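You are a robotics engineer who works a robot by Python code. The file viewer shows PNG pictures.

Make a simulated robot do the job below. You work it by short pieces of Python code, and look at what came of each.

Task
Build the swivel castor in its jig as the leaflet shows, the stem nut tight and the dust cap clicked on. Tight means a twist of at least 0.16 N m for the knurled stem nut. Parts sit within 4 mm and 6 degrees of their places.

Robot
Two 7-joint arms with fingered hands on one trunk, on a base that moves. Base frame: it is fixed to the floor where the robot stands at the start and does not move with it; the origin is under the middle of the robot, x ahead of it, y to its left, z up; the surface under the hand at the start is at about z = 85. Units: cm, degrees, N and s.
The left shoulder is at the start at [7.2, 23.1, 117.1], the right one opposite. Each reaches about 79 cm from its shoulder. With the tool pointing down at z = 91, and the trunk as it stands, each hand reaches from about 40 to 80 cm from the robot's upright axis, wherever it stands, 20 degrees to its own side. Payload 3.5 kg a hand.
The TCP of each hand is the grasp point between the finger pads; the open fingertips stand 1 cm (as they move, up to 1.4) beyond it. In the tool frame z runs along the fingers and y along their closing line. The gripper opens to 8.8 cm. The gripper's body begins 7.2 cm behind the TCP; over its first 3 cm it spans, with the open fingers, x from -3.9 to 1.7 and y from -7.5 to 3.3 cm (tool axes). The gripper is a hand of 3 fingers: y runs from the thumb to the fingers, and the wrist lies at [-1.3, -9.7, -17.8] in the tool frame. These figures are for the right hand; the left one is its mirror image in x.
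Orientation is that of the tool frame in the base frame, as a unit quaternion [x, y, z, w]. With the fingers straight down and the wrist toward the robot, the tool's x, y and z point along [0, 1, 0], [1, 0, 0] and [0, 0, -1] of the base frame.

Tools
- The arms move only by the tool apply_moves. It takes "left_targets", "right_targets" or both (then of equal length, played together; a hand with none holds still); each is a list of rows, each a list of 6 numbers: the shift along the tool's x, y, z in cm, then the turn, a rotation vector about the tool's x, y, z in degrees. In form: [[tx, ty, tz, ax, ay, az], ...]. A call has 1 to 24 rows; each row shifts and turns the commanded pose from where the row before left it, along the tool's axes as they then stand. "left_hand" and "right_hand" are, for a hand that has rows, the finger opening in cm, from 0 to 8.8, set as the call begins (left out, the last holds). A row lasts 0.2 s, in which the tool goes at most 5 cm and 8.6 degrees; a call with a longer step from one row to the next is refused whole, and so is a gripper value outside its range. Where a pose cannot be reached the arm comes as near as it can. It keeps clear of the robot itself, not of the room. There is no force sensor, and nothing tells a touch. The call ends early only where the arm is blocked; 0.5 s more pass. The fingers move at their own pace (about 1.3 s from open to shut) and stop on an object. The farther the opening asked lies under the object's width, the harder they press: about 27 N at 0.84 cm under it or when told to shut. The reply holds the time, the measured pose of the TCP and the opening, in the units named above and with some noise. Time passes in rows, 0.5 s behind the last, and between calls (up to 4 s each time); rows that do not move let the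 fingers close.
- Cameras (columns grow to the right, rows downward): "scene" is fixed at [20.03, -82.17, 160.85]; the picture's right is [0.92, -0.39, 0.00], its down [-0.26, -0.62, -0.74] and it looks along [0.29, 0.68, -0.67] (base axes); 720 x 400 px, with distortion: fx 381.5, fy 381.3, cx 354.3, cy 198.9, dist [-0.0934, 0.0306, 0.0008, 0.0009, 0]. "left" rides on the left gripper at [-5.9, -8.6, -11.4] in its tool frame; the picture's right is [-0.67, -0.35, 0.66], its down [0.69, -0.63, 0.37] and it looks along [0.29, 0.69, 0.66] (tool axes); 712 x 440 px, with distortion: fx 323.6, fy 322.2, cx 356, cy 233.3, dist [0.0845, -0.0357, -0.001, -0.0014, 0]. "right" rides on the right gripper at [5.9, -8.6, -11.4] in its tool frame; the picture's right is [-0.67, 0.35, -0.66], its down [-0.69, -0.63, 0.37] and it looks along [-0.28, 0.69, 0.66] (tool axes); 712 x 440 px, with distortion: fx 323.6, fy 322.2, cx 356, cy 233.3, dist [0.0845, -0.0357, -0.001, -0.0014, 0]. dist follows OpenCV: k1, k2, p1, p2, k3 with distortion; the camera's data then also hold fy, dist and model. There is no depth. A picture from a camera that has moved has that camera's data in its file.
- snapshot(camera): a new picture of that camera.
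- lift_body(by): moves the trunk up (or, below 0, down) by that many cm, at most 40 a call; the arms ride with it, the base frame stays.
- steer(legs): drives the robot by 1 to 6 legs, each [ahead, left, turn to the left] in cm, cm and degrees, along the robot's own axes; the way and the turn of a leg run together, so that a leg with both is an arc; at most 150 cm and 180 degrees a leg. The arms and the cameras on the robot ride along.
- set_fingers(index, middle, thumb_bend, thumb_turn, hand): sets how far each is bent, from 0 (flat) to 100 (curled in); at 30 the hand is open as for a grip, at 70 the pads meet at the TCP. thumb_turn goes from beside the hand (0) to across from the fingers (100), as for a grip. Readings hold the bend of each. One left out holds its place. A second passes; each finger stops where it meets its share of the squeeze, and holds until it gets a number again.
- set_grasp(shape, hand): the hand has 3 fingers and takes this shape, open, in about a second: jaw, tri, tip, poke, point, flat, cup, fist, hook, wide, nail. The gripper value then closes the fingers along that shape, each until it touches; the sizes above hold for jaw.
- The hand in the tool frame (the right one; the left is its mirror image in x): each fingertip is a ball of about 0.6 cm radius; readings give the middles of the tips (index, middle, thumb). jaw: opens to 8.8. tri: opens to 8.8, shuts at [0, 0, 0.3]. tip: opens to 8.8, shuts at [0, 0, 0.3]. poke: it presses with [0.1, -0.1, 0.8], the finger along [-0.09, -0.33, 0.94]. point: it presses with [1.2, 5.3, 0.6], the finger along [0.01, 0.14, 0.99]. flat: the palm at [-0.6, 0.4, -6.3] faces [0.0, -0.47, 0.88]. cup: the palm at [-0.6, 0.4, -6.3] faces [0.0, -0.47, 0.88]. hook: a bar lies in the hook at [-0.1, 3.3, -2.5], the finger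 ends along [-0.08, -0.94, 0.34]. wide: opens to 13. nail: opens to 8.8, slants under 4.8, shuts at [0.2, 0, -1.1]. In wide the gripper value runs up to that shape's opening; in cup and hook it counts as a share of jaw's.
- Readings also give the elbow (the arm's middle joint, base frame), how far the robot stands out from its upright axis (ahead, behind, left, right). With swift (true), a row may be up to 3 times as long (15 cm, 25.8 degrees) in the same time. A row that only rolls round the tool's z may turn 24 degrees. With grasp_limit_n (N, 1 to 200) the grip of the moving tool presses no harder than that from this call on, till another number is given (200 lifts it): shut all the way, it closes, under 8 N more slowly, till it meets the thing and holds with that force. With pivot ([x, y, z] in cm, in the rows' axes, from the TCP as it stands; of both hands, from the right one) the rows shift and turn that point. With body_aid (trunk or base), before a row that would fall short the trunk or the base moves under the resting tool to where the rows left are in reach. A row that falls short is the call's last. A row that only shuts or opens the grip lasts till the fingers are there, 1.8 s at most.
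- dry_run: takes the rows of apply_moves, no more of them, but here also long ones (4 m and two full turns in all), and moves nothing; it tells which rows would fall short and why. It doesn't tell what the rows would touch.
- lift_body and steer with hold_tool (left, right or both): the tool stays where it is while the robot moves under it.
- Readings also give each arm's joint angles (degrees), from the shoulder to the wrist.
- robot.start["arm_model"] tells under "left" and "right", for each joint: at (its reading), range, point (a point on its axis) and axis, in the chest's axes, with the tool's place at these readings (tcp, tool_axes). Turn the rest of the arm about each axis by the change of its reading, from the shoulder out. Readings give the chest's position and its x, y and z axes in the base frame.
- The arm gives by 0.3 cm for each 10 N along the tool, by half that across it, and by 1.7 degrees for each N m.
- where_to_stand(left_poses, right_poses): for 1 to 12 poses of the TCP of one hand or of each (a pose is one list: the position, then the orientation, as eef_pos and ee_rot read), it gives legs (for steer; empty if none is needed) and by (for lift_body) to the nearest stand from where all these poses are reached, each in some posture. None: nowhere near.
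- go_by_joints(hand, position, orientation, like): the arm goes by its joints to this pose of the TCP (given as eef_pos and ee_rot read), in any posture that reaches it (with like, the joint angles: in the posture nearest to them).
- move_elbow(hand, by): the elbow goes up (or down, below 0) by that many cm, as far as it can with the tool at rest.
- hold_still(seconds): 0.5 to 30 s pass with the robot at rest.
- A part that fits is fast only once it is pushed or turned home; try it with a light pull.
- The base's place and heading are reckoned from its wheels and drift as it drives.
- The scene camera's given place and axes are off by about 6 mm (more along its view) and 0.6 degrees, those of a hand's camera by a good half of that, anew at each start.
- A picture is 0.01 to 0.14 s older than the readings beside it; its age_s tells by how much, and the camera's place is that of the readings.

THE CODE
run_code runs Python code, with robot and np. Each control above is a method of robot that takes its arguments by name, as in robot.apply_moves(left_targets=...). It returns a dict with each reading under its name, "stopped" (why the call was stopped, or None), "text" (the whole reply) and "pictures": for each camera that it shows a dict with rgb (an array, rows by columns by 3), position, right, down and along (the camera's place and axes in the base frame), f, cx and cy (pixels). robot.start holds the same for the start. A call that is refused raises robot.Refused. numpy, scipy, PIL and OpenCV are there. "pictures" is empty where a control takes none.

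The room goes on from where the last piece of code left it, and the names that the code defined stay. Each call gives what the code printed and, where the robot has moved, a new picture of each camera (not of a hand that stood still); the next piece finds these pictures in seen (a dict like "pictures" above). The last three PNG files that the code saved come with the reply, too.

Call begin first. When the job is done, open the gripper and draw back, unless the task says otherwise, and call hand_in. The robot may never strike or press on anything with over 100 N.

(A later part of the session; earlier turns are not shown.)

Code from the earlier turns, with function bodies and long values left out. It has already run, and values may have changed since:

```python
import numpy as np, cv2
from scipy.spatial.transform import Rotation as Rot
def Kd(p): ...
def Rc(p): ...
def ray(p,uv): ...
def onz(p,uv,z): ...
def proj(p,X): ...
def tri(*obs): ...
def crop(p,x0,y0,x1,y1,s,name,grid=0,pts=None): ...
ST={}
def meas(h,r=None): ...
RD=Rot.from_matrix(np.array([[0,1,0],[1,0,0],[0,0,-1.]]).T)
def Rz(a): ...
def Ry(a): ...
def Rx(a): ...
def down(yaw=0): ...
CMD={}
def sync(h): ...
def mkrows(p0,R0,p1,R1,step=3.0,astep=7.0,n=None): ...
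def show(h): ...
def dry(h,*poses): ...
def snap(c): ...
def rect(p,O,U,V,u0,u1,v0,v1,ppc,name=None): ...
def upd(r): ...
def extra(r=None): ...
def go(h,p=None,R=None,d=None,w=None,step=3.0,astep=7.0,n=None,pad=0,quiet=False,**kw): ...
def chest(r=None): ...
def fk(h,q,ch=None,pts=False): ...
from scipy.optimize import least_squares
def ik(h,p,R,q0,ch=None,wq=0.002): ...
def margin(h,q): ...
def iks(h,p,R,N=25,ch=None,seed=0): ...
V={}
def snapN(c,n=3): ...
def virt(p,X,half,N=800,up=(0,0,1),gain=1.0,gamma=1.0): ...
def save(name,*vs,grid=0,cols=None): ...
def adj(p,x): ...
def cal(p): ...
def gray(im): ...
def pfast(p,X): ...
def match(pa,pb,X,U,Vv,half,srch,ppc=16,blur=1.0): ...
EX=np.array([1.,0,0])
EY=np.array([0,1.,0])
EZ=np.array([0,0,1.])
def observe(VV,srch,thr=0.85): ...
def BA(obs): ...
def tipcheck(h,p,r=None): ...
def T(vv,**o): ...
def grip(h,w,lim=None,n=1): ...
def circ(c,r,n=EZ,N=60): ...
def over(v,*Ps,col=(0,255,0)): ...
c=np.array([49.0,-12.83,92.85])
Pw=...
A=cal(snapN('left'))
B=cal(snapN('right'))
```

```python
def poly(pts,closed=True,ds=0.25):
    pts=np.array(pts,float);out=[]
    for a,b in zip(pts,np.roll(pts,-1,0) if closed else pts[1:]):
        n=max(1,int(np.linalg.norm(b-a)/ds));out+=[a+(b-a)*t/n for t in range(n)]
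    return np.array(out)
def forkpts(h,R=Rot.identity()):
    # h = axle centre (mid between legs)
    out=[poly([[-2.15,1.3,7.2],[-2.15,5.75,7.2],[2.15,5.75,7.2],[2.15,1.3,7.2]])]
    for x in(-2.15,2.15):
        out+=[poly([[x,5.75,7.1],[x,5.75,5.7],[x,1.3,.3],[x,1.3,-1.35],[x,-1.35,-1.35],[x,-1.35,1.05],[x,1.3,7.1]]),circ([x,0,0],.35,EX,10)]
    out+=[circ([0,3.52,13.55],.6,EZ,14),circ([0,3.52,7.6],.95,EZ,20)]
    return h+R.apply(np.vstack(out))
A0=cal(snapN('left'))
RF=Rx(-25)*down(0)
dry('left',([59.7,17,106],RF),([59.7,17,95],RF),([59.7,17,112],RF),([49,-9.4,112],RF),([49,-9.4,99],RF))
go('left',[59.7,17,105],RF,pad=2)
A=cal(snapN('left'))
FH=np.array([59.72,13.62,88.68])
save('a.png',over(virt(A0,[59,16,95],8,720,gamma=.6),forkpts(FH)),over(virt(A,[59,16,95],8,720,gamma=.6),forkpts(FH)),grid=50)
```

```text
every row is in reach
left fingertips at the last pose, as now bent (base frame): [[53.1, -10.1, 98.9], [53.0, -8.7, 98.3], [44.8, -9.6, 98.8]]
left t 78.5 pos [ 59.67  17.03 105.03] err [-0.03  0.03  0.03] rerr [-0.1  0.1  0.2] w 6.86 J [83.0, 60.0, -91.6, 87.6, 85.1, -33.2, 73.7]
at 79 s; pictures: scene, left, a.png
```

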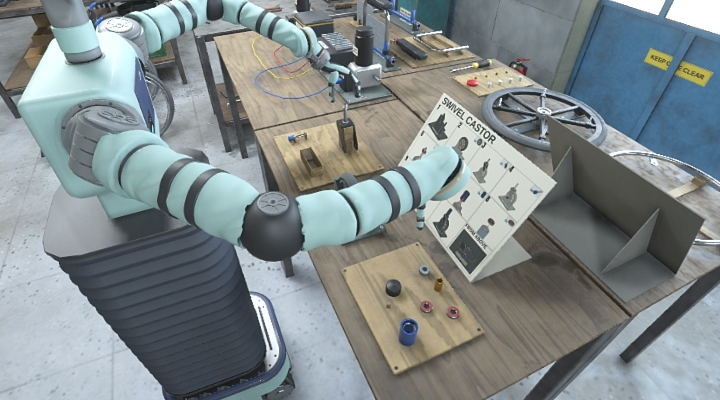

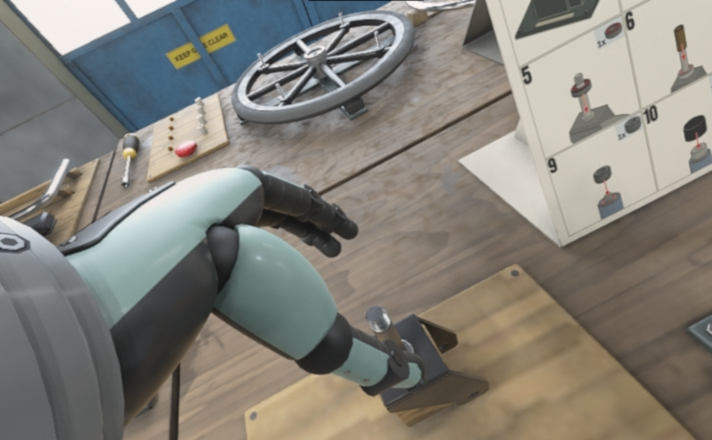

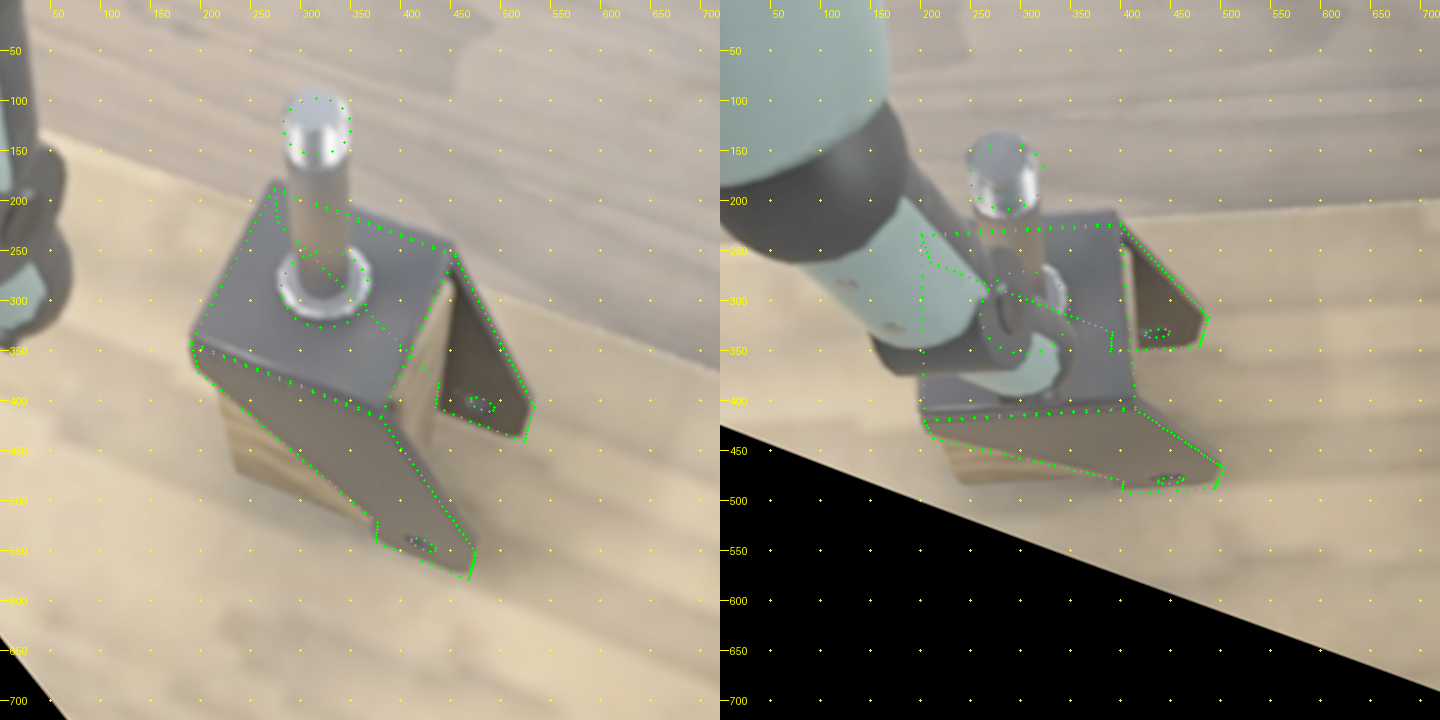

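```python
go('left',[59.8,17.0,99],step=1.5,quiet=True)
go('left',[59.8,17.0,95.0],step=0.8,pad=1)
F0=snapN('left')
grip('left',0,20)
F1=snapN('left');GP=meas('left')
go('left',d=[0,0,1.5],step=0.4,pad=1)
F2=snapN('left')
save('a.png',F0,F1,F2,cols=2)
```

```text
left t 81.5 pos [59.83 16.98 94.86] err [ 0.03 -0.02 -0.14] rerr [-0.1  0.1  0.2] w 6.86 J [73.2, 52.0, -93.1, 78.5, 71.8, -23.5, 76.0]
left t 83.4 pos [59.83 17.01 94.88] err [ 0.03  0.01 -0.12] rerr [-0.1  0.1  0.2] w 3.81 J [73.1, 52.1, -93.1, 78.6, 71.6, -23.5, 76.1]
[[-0.5, 2.64, 0.27], [0.96, 2.56, 0.35], [0.01, -2.68, 0.22]] [52.0, 52.0, 55.0, 100.0]
left t 84.6 pos [59.87 16.97 96.4 ] err [ 0.07 -0.03 -0.1 ] rerr [0.1 0.1 0.1] w 3.76 J [74.6, 53.5, -93.0, 80.4, 73.3, -25.0, 76.1]
at 85 s; pictures: scene, left, a.png
```

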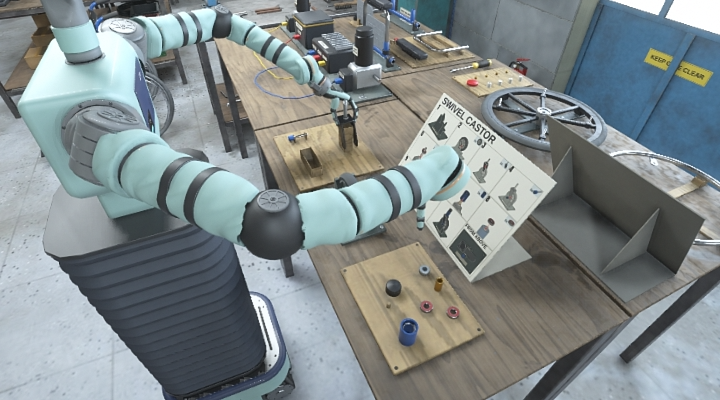

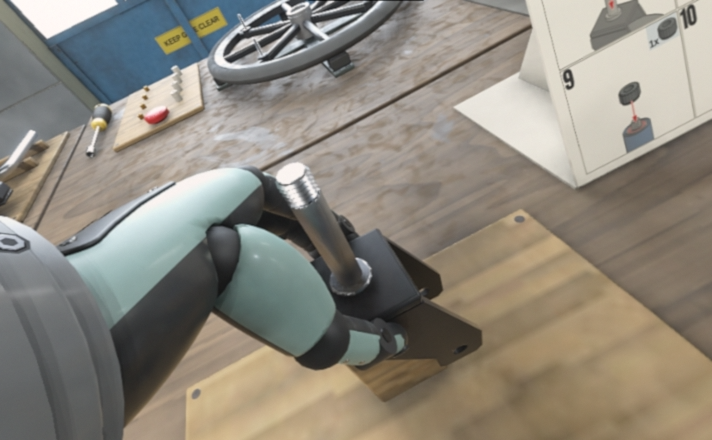

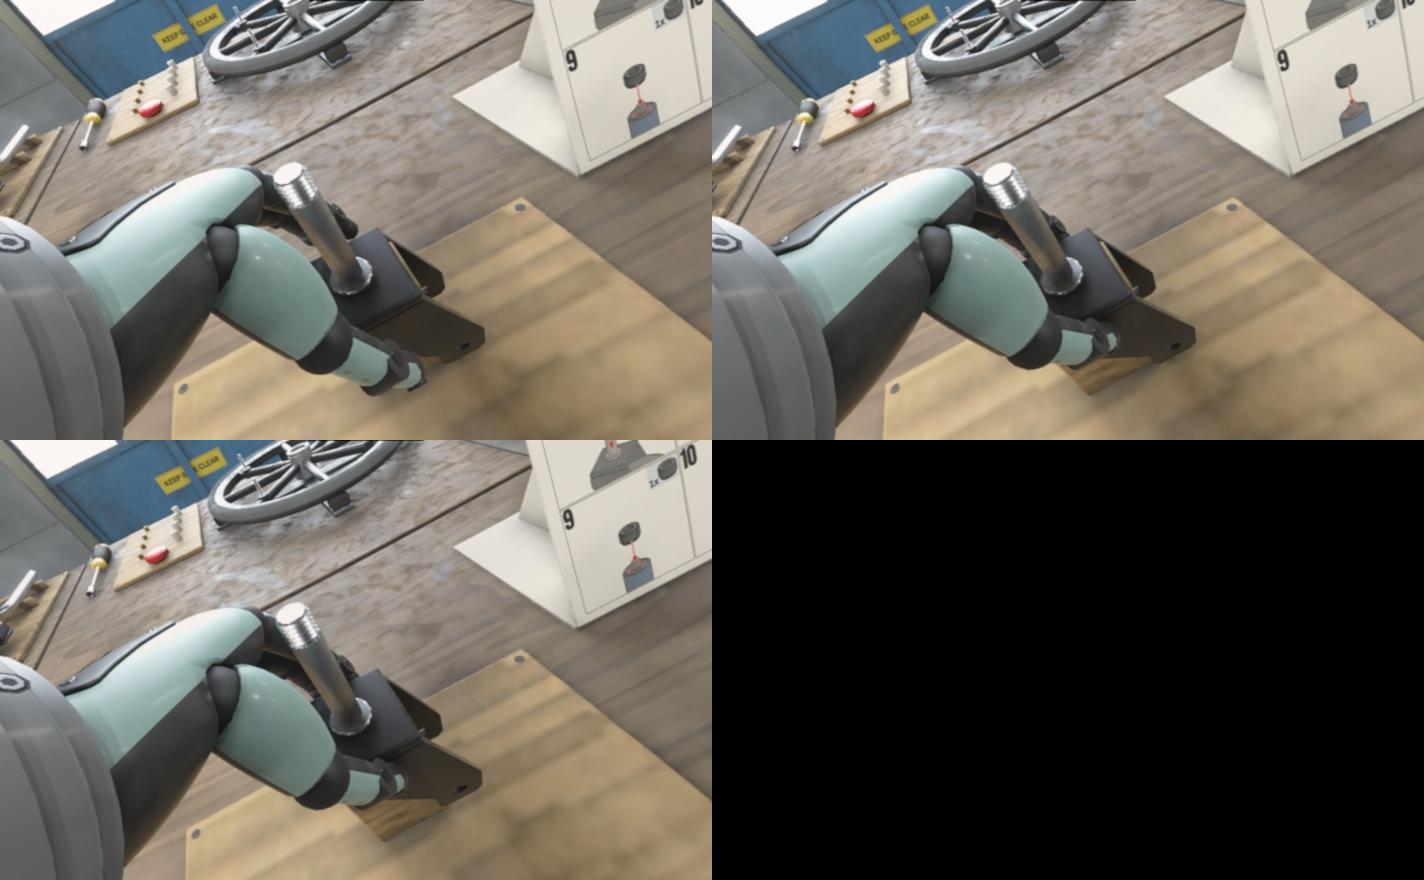

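```python
go('left',[59.8,17.0,105],step=0.8,quiet=True)
go('left',[59.8,17.0,110],step=1.5,quiet=True)
go('left',[49.0,-9.45,110],step=2,pad=1)
Rr=Rz(55)*Ry(-22)*RD
q,e=ik('right',np.array([55,-30,108.]),Rr,ST['r']['right_joint angles']);print(q,e)
go('right',[55,-30,108],Rr,pad=2)
A=cal(snapN('left'));B=cal(snapN('right'))
off=np.array([59.8,13.67,88.72])-GP[0]
FHn=meas('left')[0]+off;print(FHn)
va=over(virt(A,FHn+[0,2,5],10,720,gamma=.6),forkpts(FHn));vb=over(virt(B,FHn+[0,2,3],12,720,gamma=.6),forkpts(FHn))
save('a.png',va,vb,grid=50)
```

```text
left t 92.0 pos [ 49.    -9.68 109.9 ] err [ 0.   -0.23 -0.1 ] rerr [0.1 0.1 0.1] w 3.6 J [99.7, 31.2, -90.9, 98.9, 71.4, -63.6, 132.1]
[ 47.719  71.843 -45.254  82.036 142.953 -52.575 -44.874] 0.0009837458571096648
right t 93.2 pos [ 54.98 -30.02 108.16] err [-0.02 -0.02  0.16] rerr [-0.   0.3  0.1] w 8.76 J [47.9, 72.4, -45.5, 83.0, 142.8, -52.2, -44.3]
[ 48.98 -13.07 103.72]
at 93 s; pictures: scene, right, left, a.png
```

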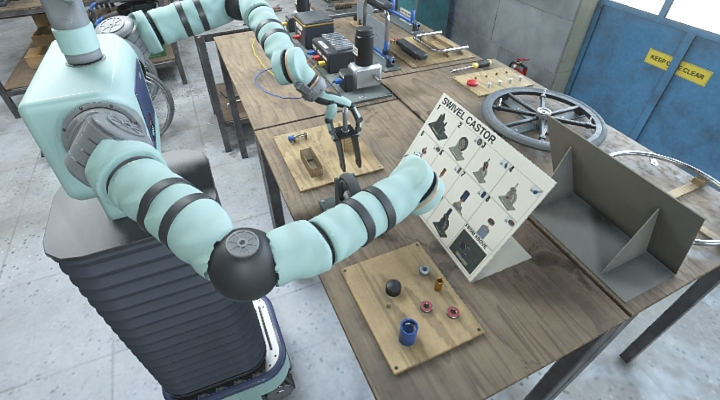

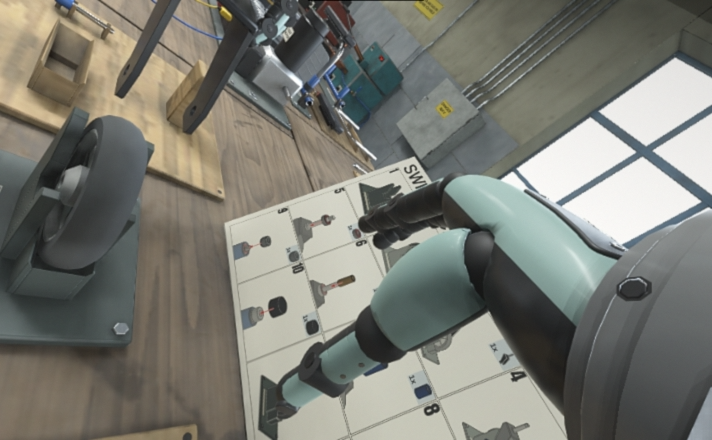

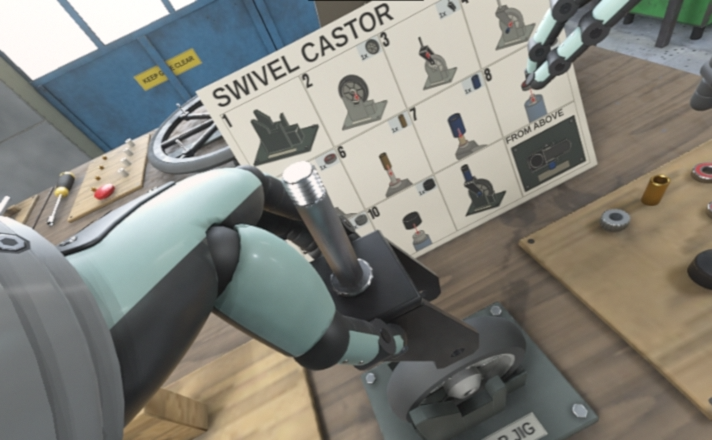

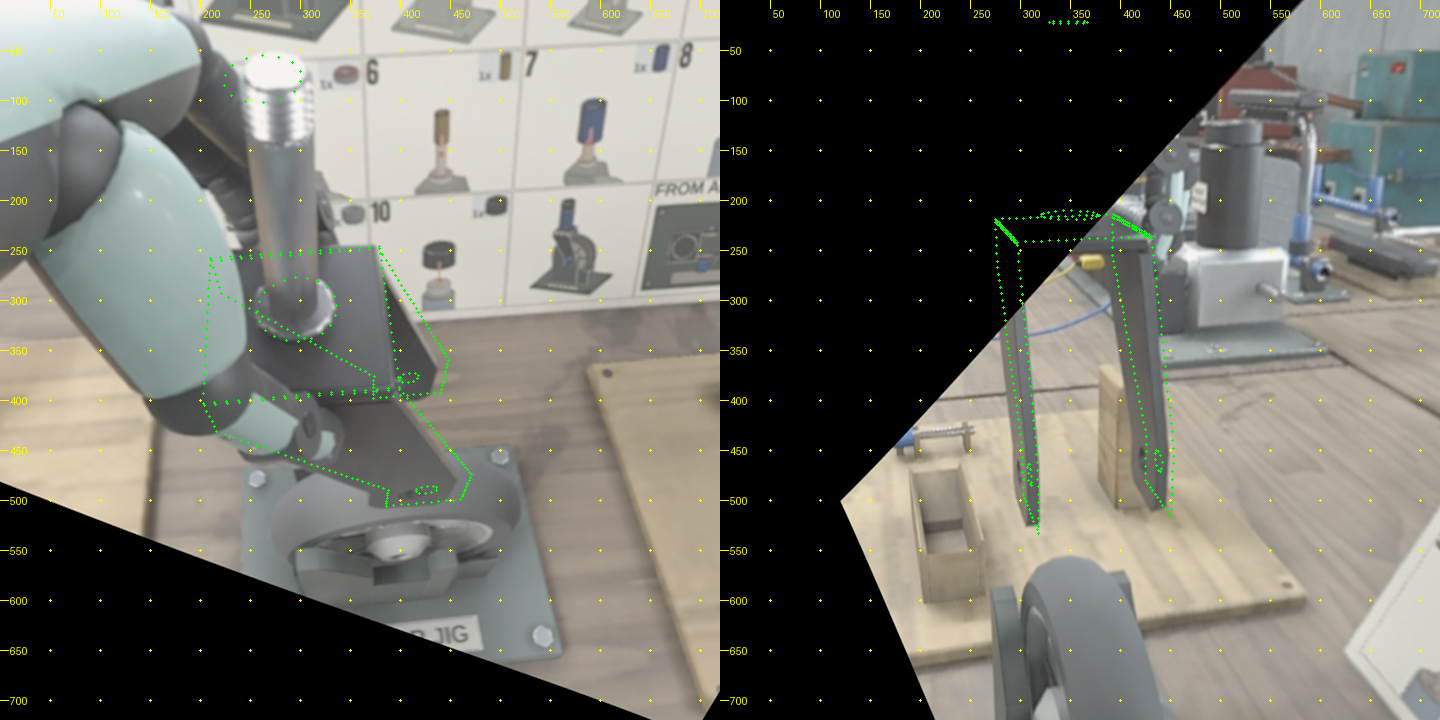

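```python
def fitpose(obs,h0,prior=(1,10)):
    def f(x):
        R=Rot.from_rotvec(x[3:],degrees=True)
        r=[(pfast(v,h0+x[:3]+R.apply(m))-np.array(uv))/2 for v,m,uv in obs]
        return np.r_[np.ravel(r),x[:3]/prior[0],x[3:]/prior[1]]
    s=least_squares(f,np.zeros(6));print('res',np.round(s.fun[:-6]*2,1))
    return h0+s.x[:3],Rot.from_rotvec(s.x[3:],degrees=True)
v0=virt(cal(F0),[59.8,15.67,93.7],10,720,gamma=.6)
save('a.png',over(v0,forkpts(np.array([59.8,13.67,88.72]))),virt(A,FHn+[0,2,5],10,720,gamma=.6),grid=50)
obs=[(va,[0,3.52,13.55],(275,71)),(va,[2.15,1.3,7.2],(376,246)),(va,[-2.15,1.3,7.2],(393,393)),(va,[-2.15,0,0],(415,491)),(va,[-2.15,-1.35,1.05],(457,481)),(va,[-2.15,1.3,-1.35],(369,506)),(va,[0,3.52,7.6],(295,308)),
(vb,[-2.15,0,0],(299,471)),(vb,[1.85,0,0],(420,460)),(vb,[-2.15,-1.35,-1.35],(306,526)),(vb,[2.15,-1.35,-1.35],(442,509)),(vb,[2.15,1.3,7.2],(428,236))]
h,Rf=fitpose(obs,FHn);print(h,Rf.as_rotvec(degrees=True))
save('b.png',over(virt(A,FHn+[0,2,5],10,720,gamma=.6),forkpts(h,Rf)),over(virt(B,FHn+[0,2,3],12,720,gamma=.6),forkpts(h,Rf)),grid=50)
```

```text
res [-0.2  0.6  1.9  2.3  0.6 -1.9 -3.   3.9  1.2  0.7  1.3  3.7 -1.6 -1.3  3.3 -2.5  1.7 -3.1  3.5  1.1 -1.2  3.4 -0.6 -2. ]
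[ 48.838 -12.637 103.714] [ 2.695 -0.106 -1.526]
at 93 s; pictures: a.png, b.png
```

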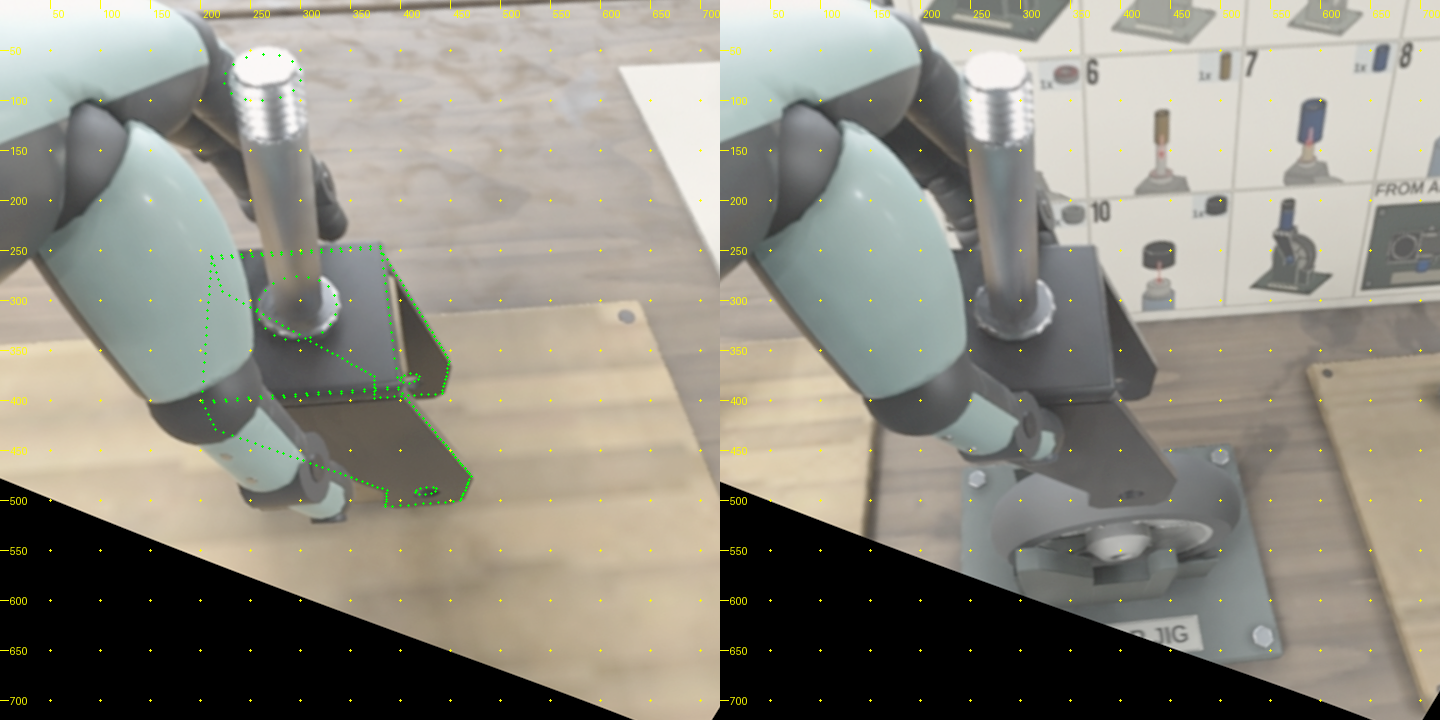

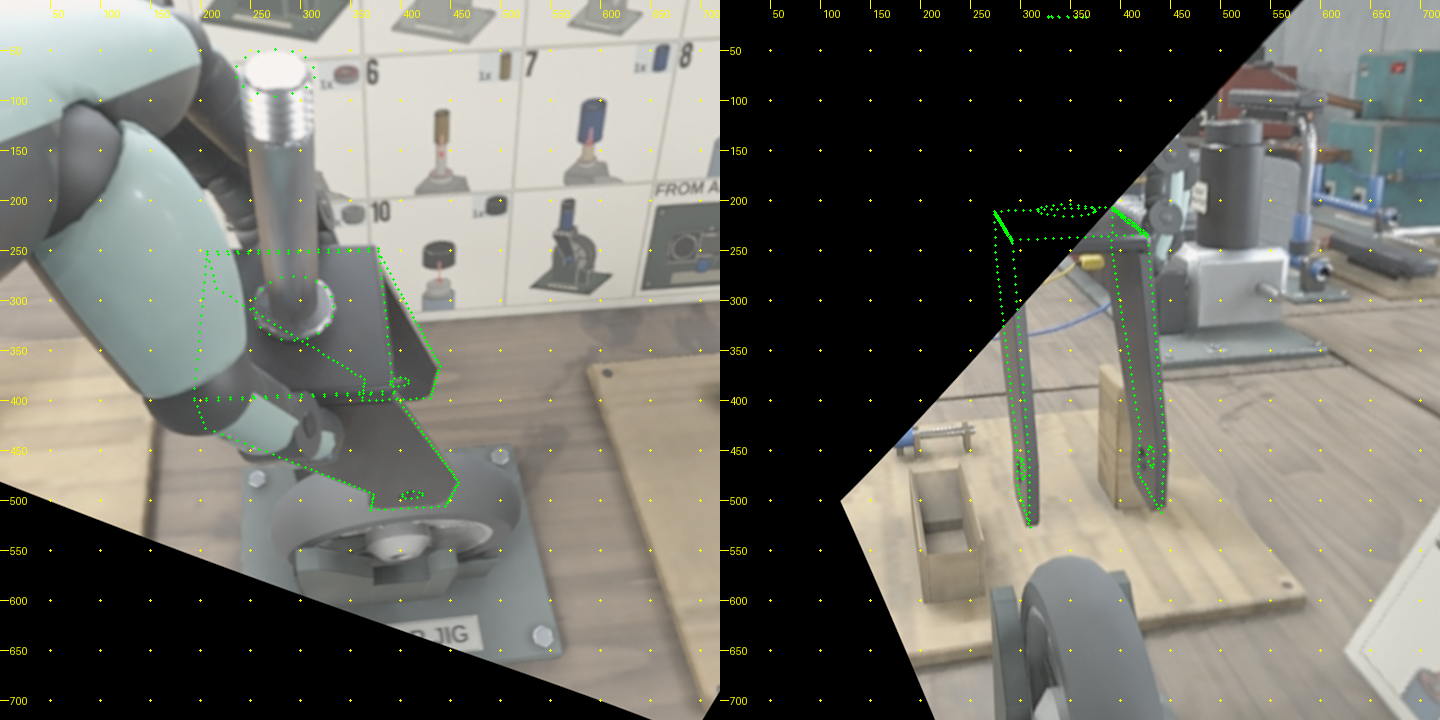

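```python
def place(hand,cur,target,dR=Rot.identity(),**kw):
    p,R=CMD[hand];pm=meas(hand)[0]
    newp=np.array(target)+dR.apply(pm-np.array(cur))+(p-pm)
    return go(hand,newp,dR*R,**kw)
dR=Rot.from_rotvec([-2.9,0,1.3],degrees=True)
place('left',h,[48.98,-12.84,103],dR,quiet=True)
go('left',d=[0,0,-6.5],step=0.8,pad=1)
A=cal(snapN('left'));B=cal(snapN('right'))
h1=np.array([48.98,-12.84,96.5])
va=virt(A,h1+[0,2,4],10,720,gamma=.6);vb=virt(B,h1+[0,1,2],8,720,gamma=.6)
save('a.png',over(va,forkpts(h1)),over(vb,forkpts(h1)),va,vb,grid=50,cols=2)
```

```text
left t 96.3 pos [ 49.14  -9.62 102.29] err [ 0.07 -0.28 -0.34] rerr [-0.1  0.   0.2] w 3.61 J [88.7, 27.9, -93.0, 96.2, 55.6, -60.2, 138.3]
at 96 s; pictures: scene, left, a.png
```

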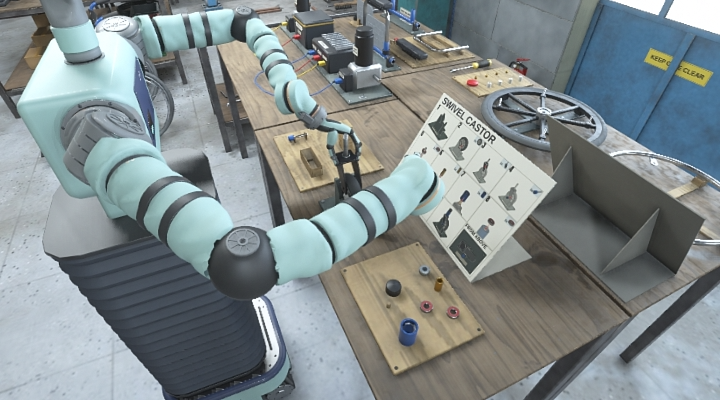

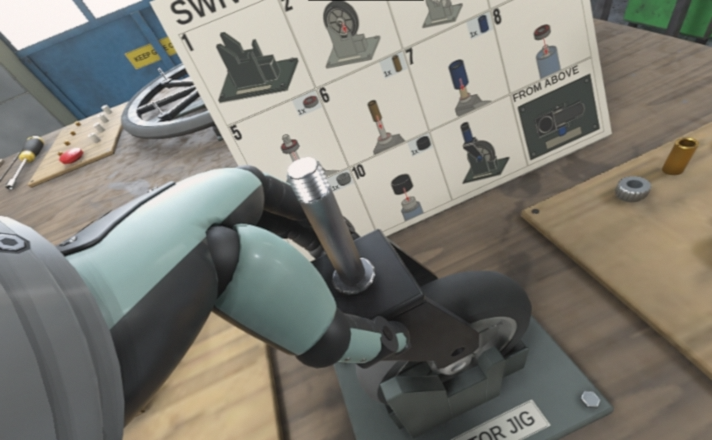

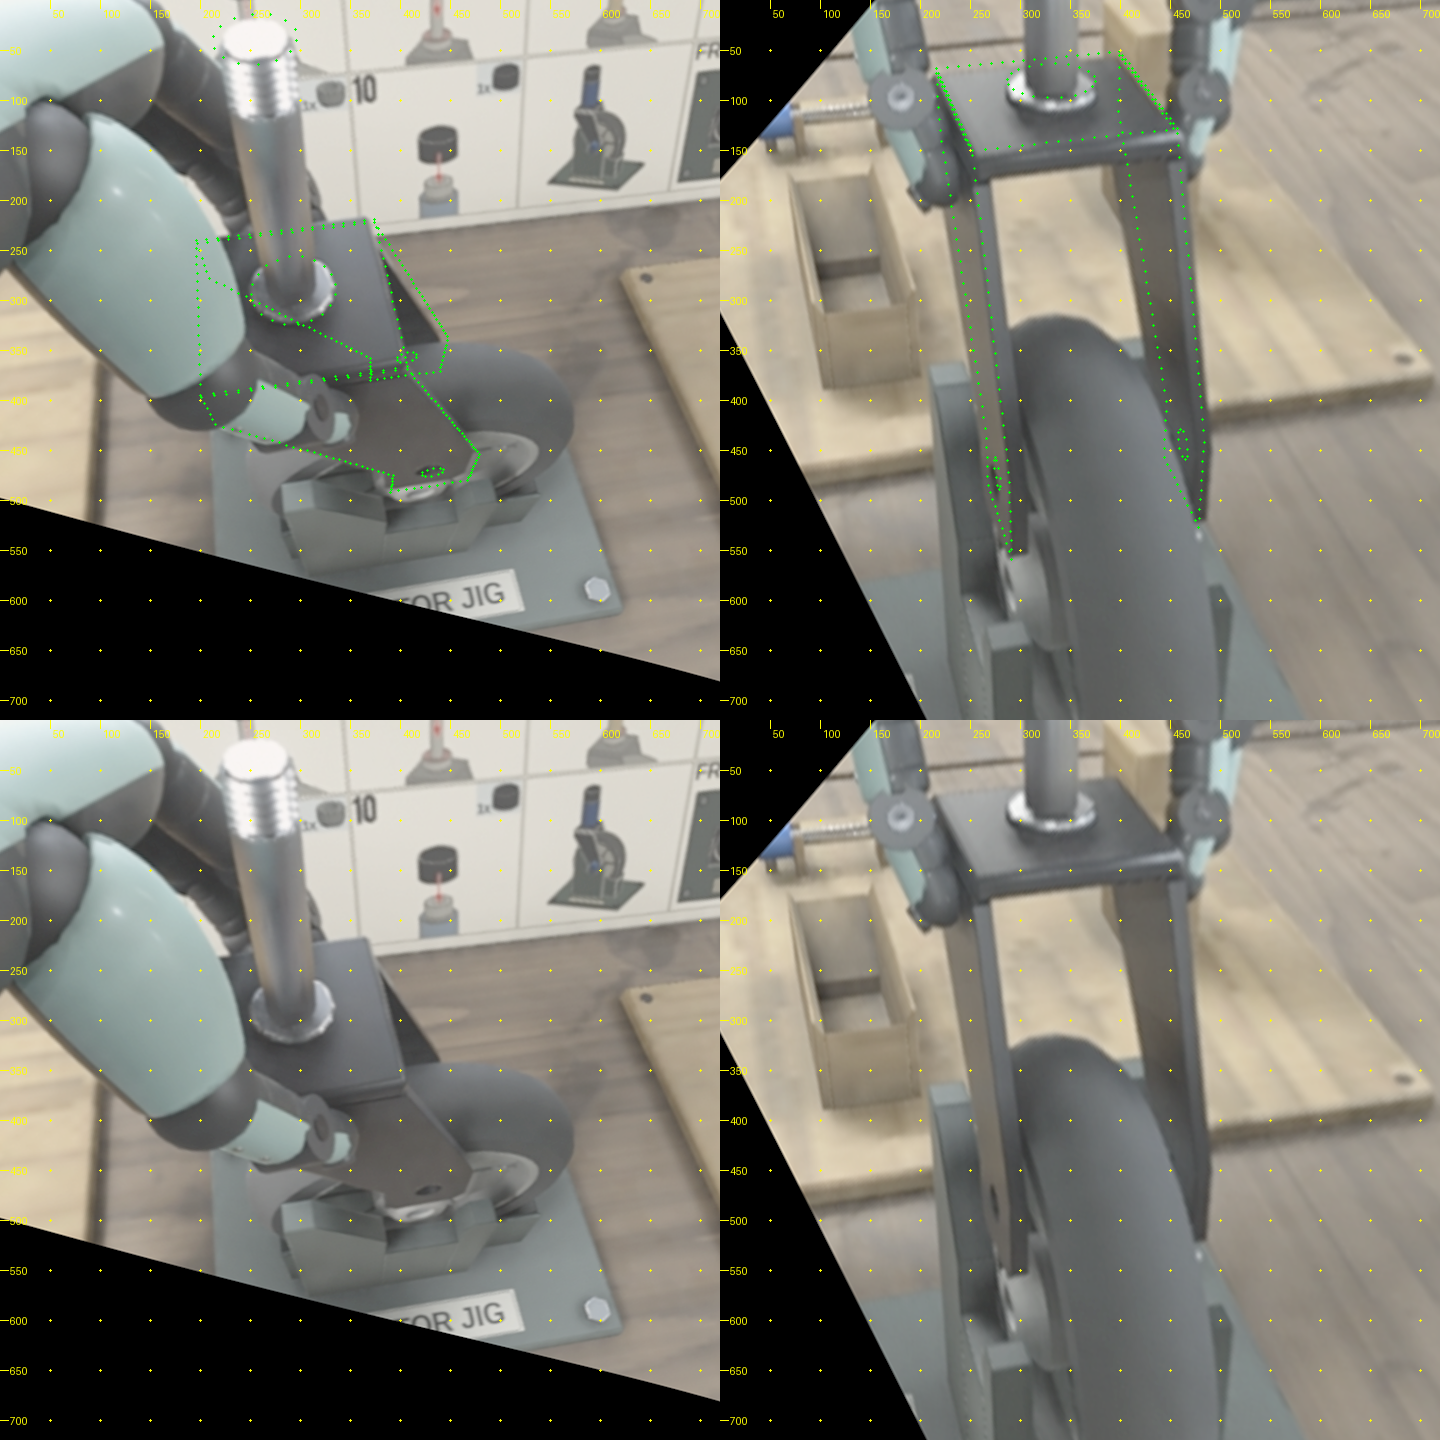

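```python
go('left',R=Rx(-0.9)*CMD['left'][1],d=[-0.04,0,-0.5],quiet=True)
go('left',d=[0,0,-1.2],step=0.4)
go('left',d=[0,0,-0.8],step=0.3)
go('left',d=[0,0,-0.6],step=0.3)
A=cal(snapN('left'));B=cal(snapN('right'))
h1=np.array([48.98,-12.84,93.35])
va=virt(A,h1+[0,2,4],10,720,gamma=.6);vb=virt(B,h1+[0,1,2],8,720,gamma=.6)
save('a.png',over(va,forkpts(h1)),over(vb,forkpts(h1)),va,vb,grid=50,cols=2)
```

```text
left t 97.9 pos [ 49.04  -9.63 100.81] err [ 0.01 -0.29 -0.12] rerr [ 0.3 -0.   0.1] w 3.58 J [86.3, 27.1, -93.2, 95.2, 52.2, -59.4, 139.0]
left t 98.8 pos [ 49.14  -9.62 100.13] err [ 0.11 -0.28 -0.  ] rerr [ 0.2 -0.1  0.1] w 3.58 J [85.2, 26.6, -93.3, 94.4, 50.9, -59.0, 139.0]
left t 99.5 pos [49.16 -9.6  99.53] err [ 0.13 -0.26 -0.  ] rerr [ 0.3 -0.   0. ] w 3.58 J [84.4, 26.4, -93.4, 94.1, 50.1, -58.8, 139.0]
at 100 s; pictures: scene, left, a.png
```

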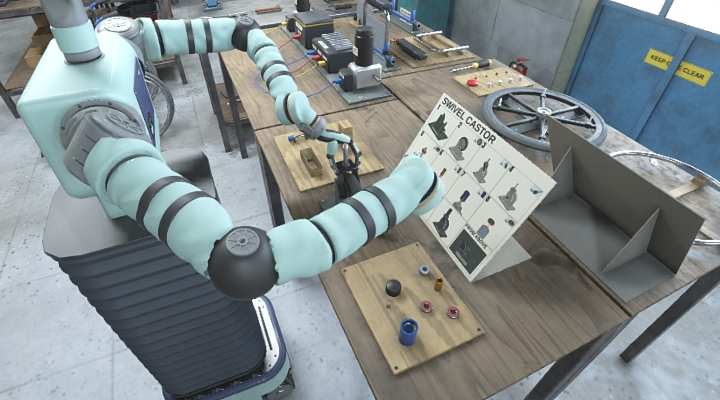

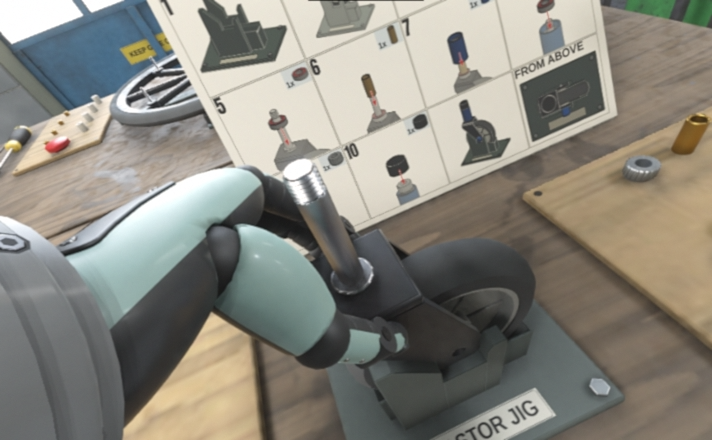

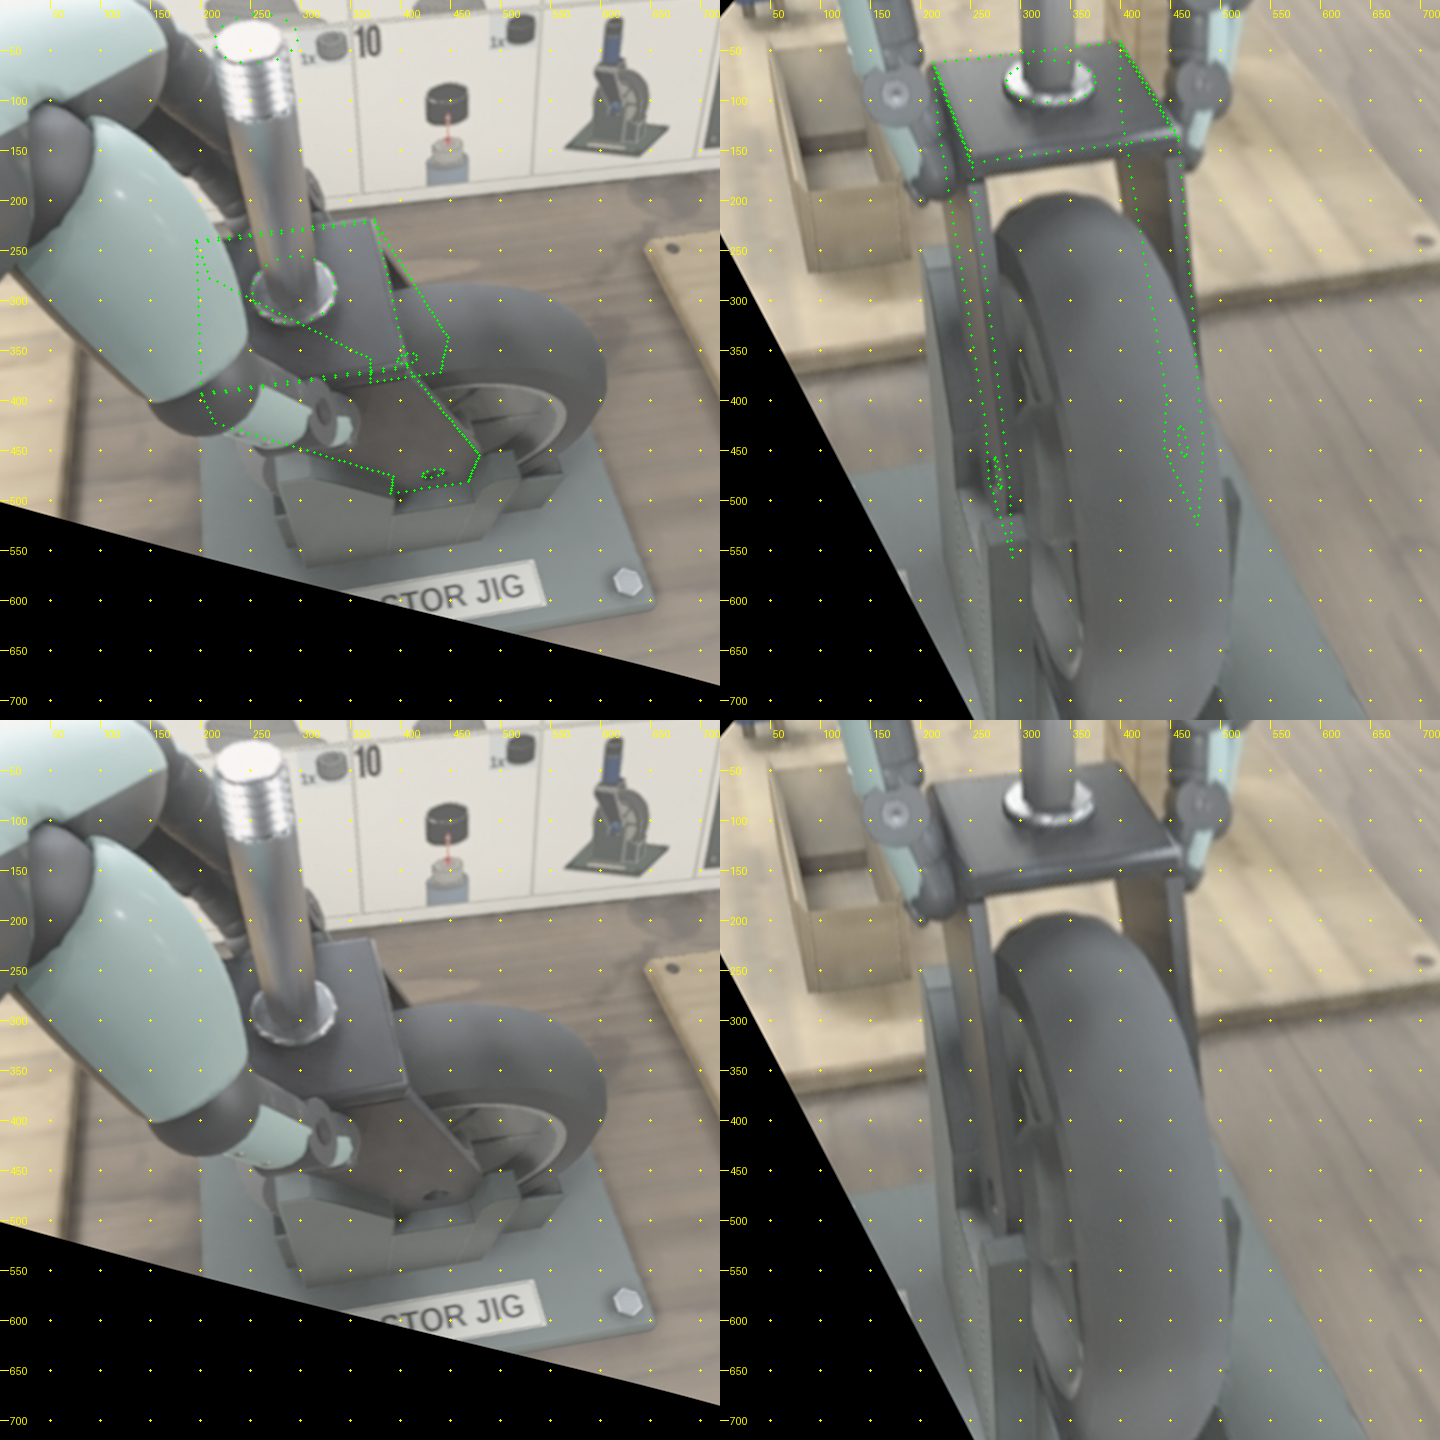

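```python
for i in range(3): go('left',d=[0,0,-0.28],step=0.15)
A=cal(snapN('left'));B=cal(snapN('right'))
h1=np.array([48.98,-12.84,92.8])
va=virt(A,h1+[0,2,4],10,720,gamma=.6);vb=virt(B,h1+[0,1,2],8,720,gamma=.6)
save('a.png',over(va,forkpts(h1)),over(vb,forkpts(h1)),va,vb,grid=50,cols=2)
```

```text
left t 100.2 pos [48.89 -9.67 99.33] err [-0.14 -0.33  0.08] rerr [ 0.2 -0.1  0.1] w 3.58 J [84.1, 26.1, -93.4, 93.8, 49.7, -58.7, 139.0]
left t 101.0 pos [49.03 -9.58 99.13] err [-0.   -0.24  0.16] rerr [ 0.2 -0.3  0.1] w 3.61 J [83.9, 26.1, -93.4, 93.7, 49.4, -58.6, 138.9]
left t 101.5 pos [49.03 -9.57 99.08] err [-0.   -0.23  0.39] rerr [ 0.1 -0.4 -0.2] w 3.58 J [83.7, 26.1, -93.4, 93.5, 49.0, -58.3, 138.6]
at 102 s; pictures: scene, left, a.png
```

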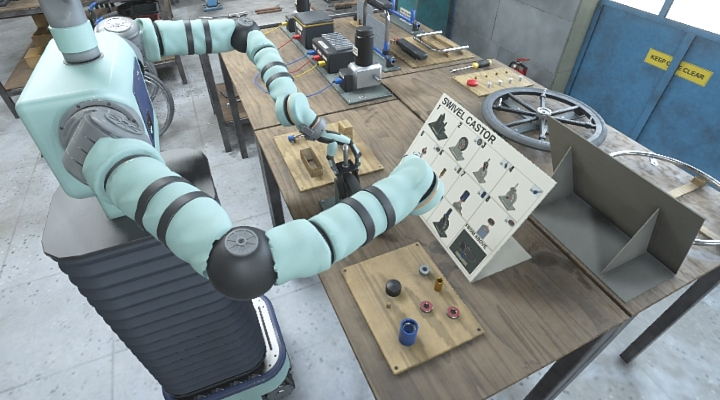

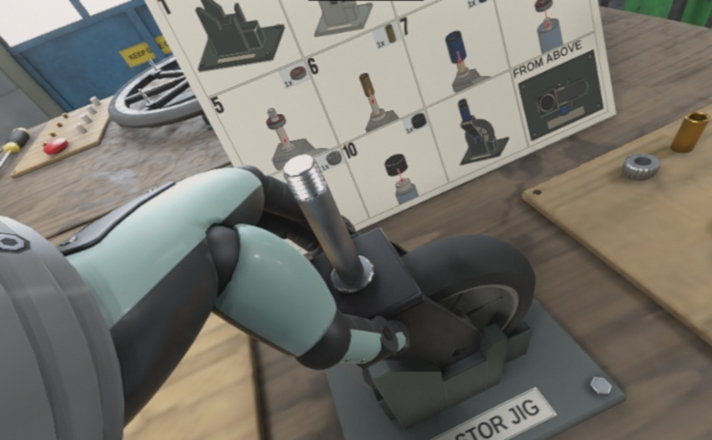

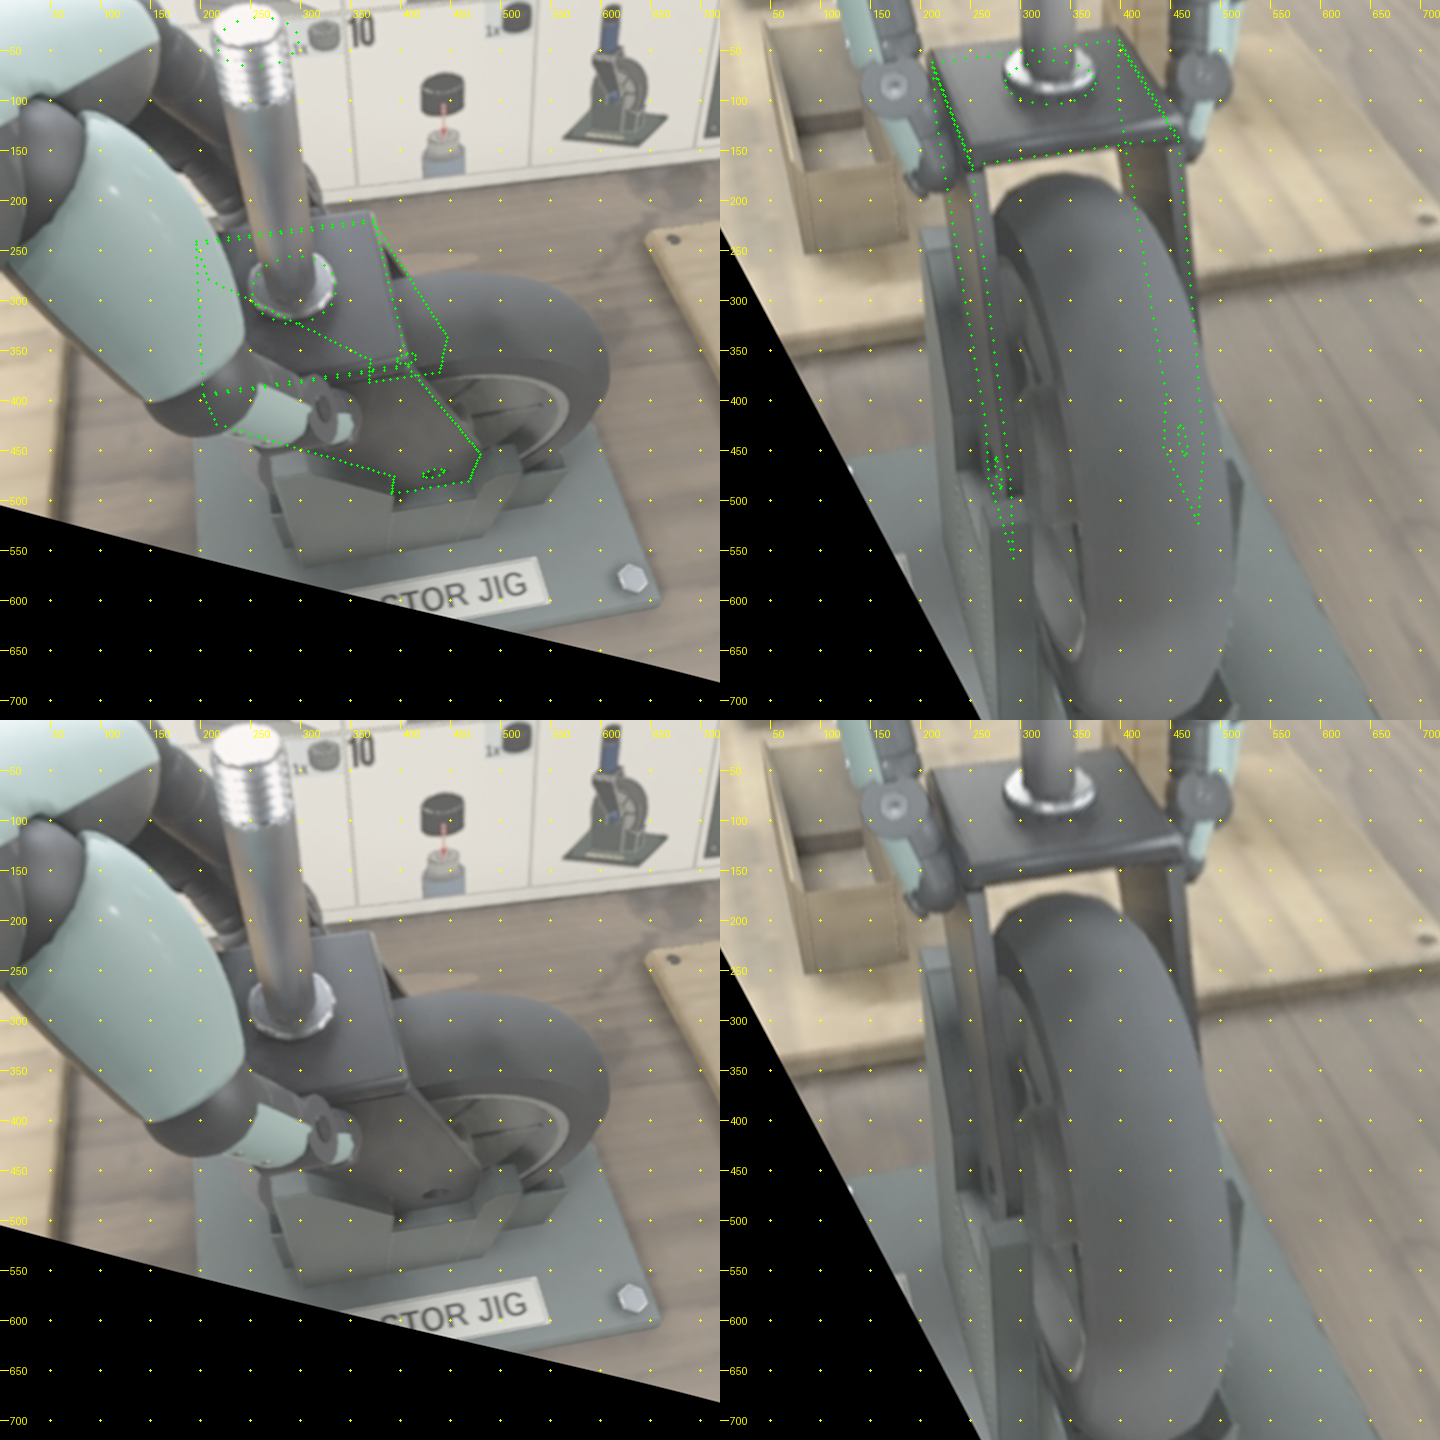

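```python
go('left',d=[0,0,0.35],step=0.2,quiet=True)
grip('left',7)
go('left',d=[0,0,11],step=1.2)
B=cal(snapN('right'))
go('left',[44,8,112],down(0),pad=1)
vb=virt(B,h1+[0,1,5],11,720,gamma=.6)
save('a.png',over(vb,forkpts(h1)),vb,grid=50,cols=2)
# search a front view for the right camera
def camR(h):
    p=cal(V['R7'] if h=='right' else V['L9'])
    return p
def mount(h):
    ps=[];Rs=[]
    for i in range(6):
        r=robot.snapshot(camera=h);p=dict(r['pictures'][h]);p['cam']=h;p=cal(p)
        t,R=meas(h,r) if h+'_eef_pos' in r else meas(h)
        ps.append(R.inv().apply(p['position']-t));Rs.append(R.inv().as_matrix()@Rc(p).T)
    return np.mean(ps,0),Rot.from_matrix(Rs).mean()
MT={h:mount(h) for h in('left','right')}
for h in MT: print(h,MT[h][0],MT[h][1].as_matrix().T)
print(robot.snapshot(camera='left').keys())
```

```text
left t 103.6 pos [49.19 -9.71 98.88] err [ 0.16 -0.37 -0.16] rerr [ 0.2 -0.1  0.1] w 7.05 J [83.6, 25.8, -93.3, 93.3, 49.4, -58.7, 138.9]
[[-0.5, 4.09, 0.4], [1.02, 4.05, 0.23], [-0.02, -4.24, 0.16]] [38.0, 38.0, 39.0, 98.0]
left t 106.1 pos [ 49.12  -9.59 109.82] err [ 0.09 -0.25 -0.22] rerr [ 0.2 -0.3  0.1] w 7.04 J [95.9, 32.1, -89.4, 100.1, 66.1, -62.8, 135.5]
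left t 108.0 pos [ 44.11   7.85 111.82] err [ 0.11 -0.15 -0.18] rerr [0. 0. 0.] w 7.04 J [108.2, 52.2, -99.6, 122.6, 85.6, -81.2, 125.4]
left [ -5.982  -8.759 -11.379] [[-0.671 -0.353  0.653]
 [ 0.685 -0.633  0.362]
 [ 0.285  0.689  0.666]]
right [  6.137  -9.032 -11.817] [[-0.67   0.348 -0.656]
 [-0.684 -0.633  0.363]
 [-0.288  0.692  0.662]]
dict_keys(['stopped', 'text', 'taken', 'pictures'])
at 108 s; pictures: scene, left, a.png
```

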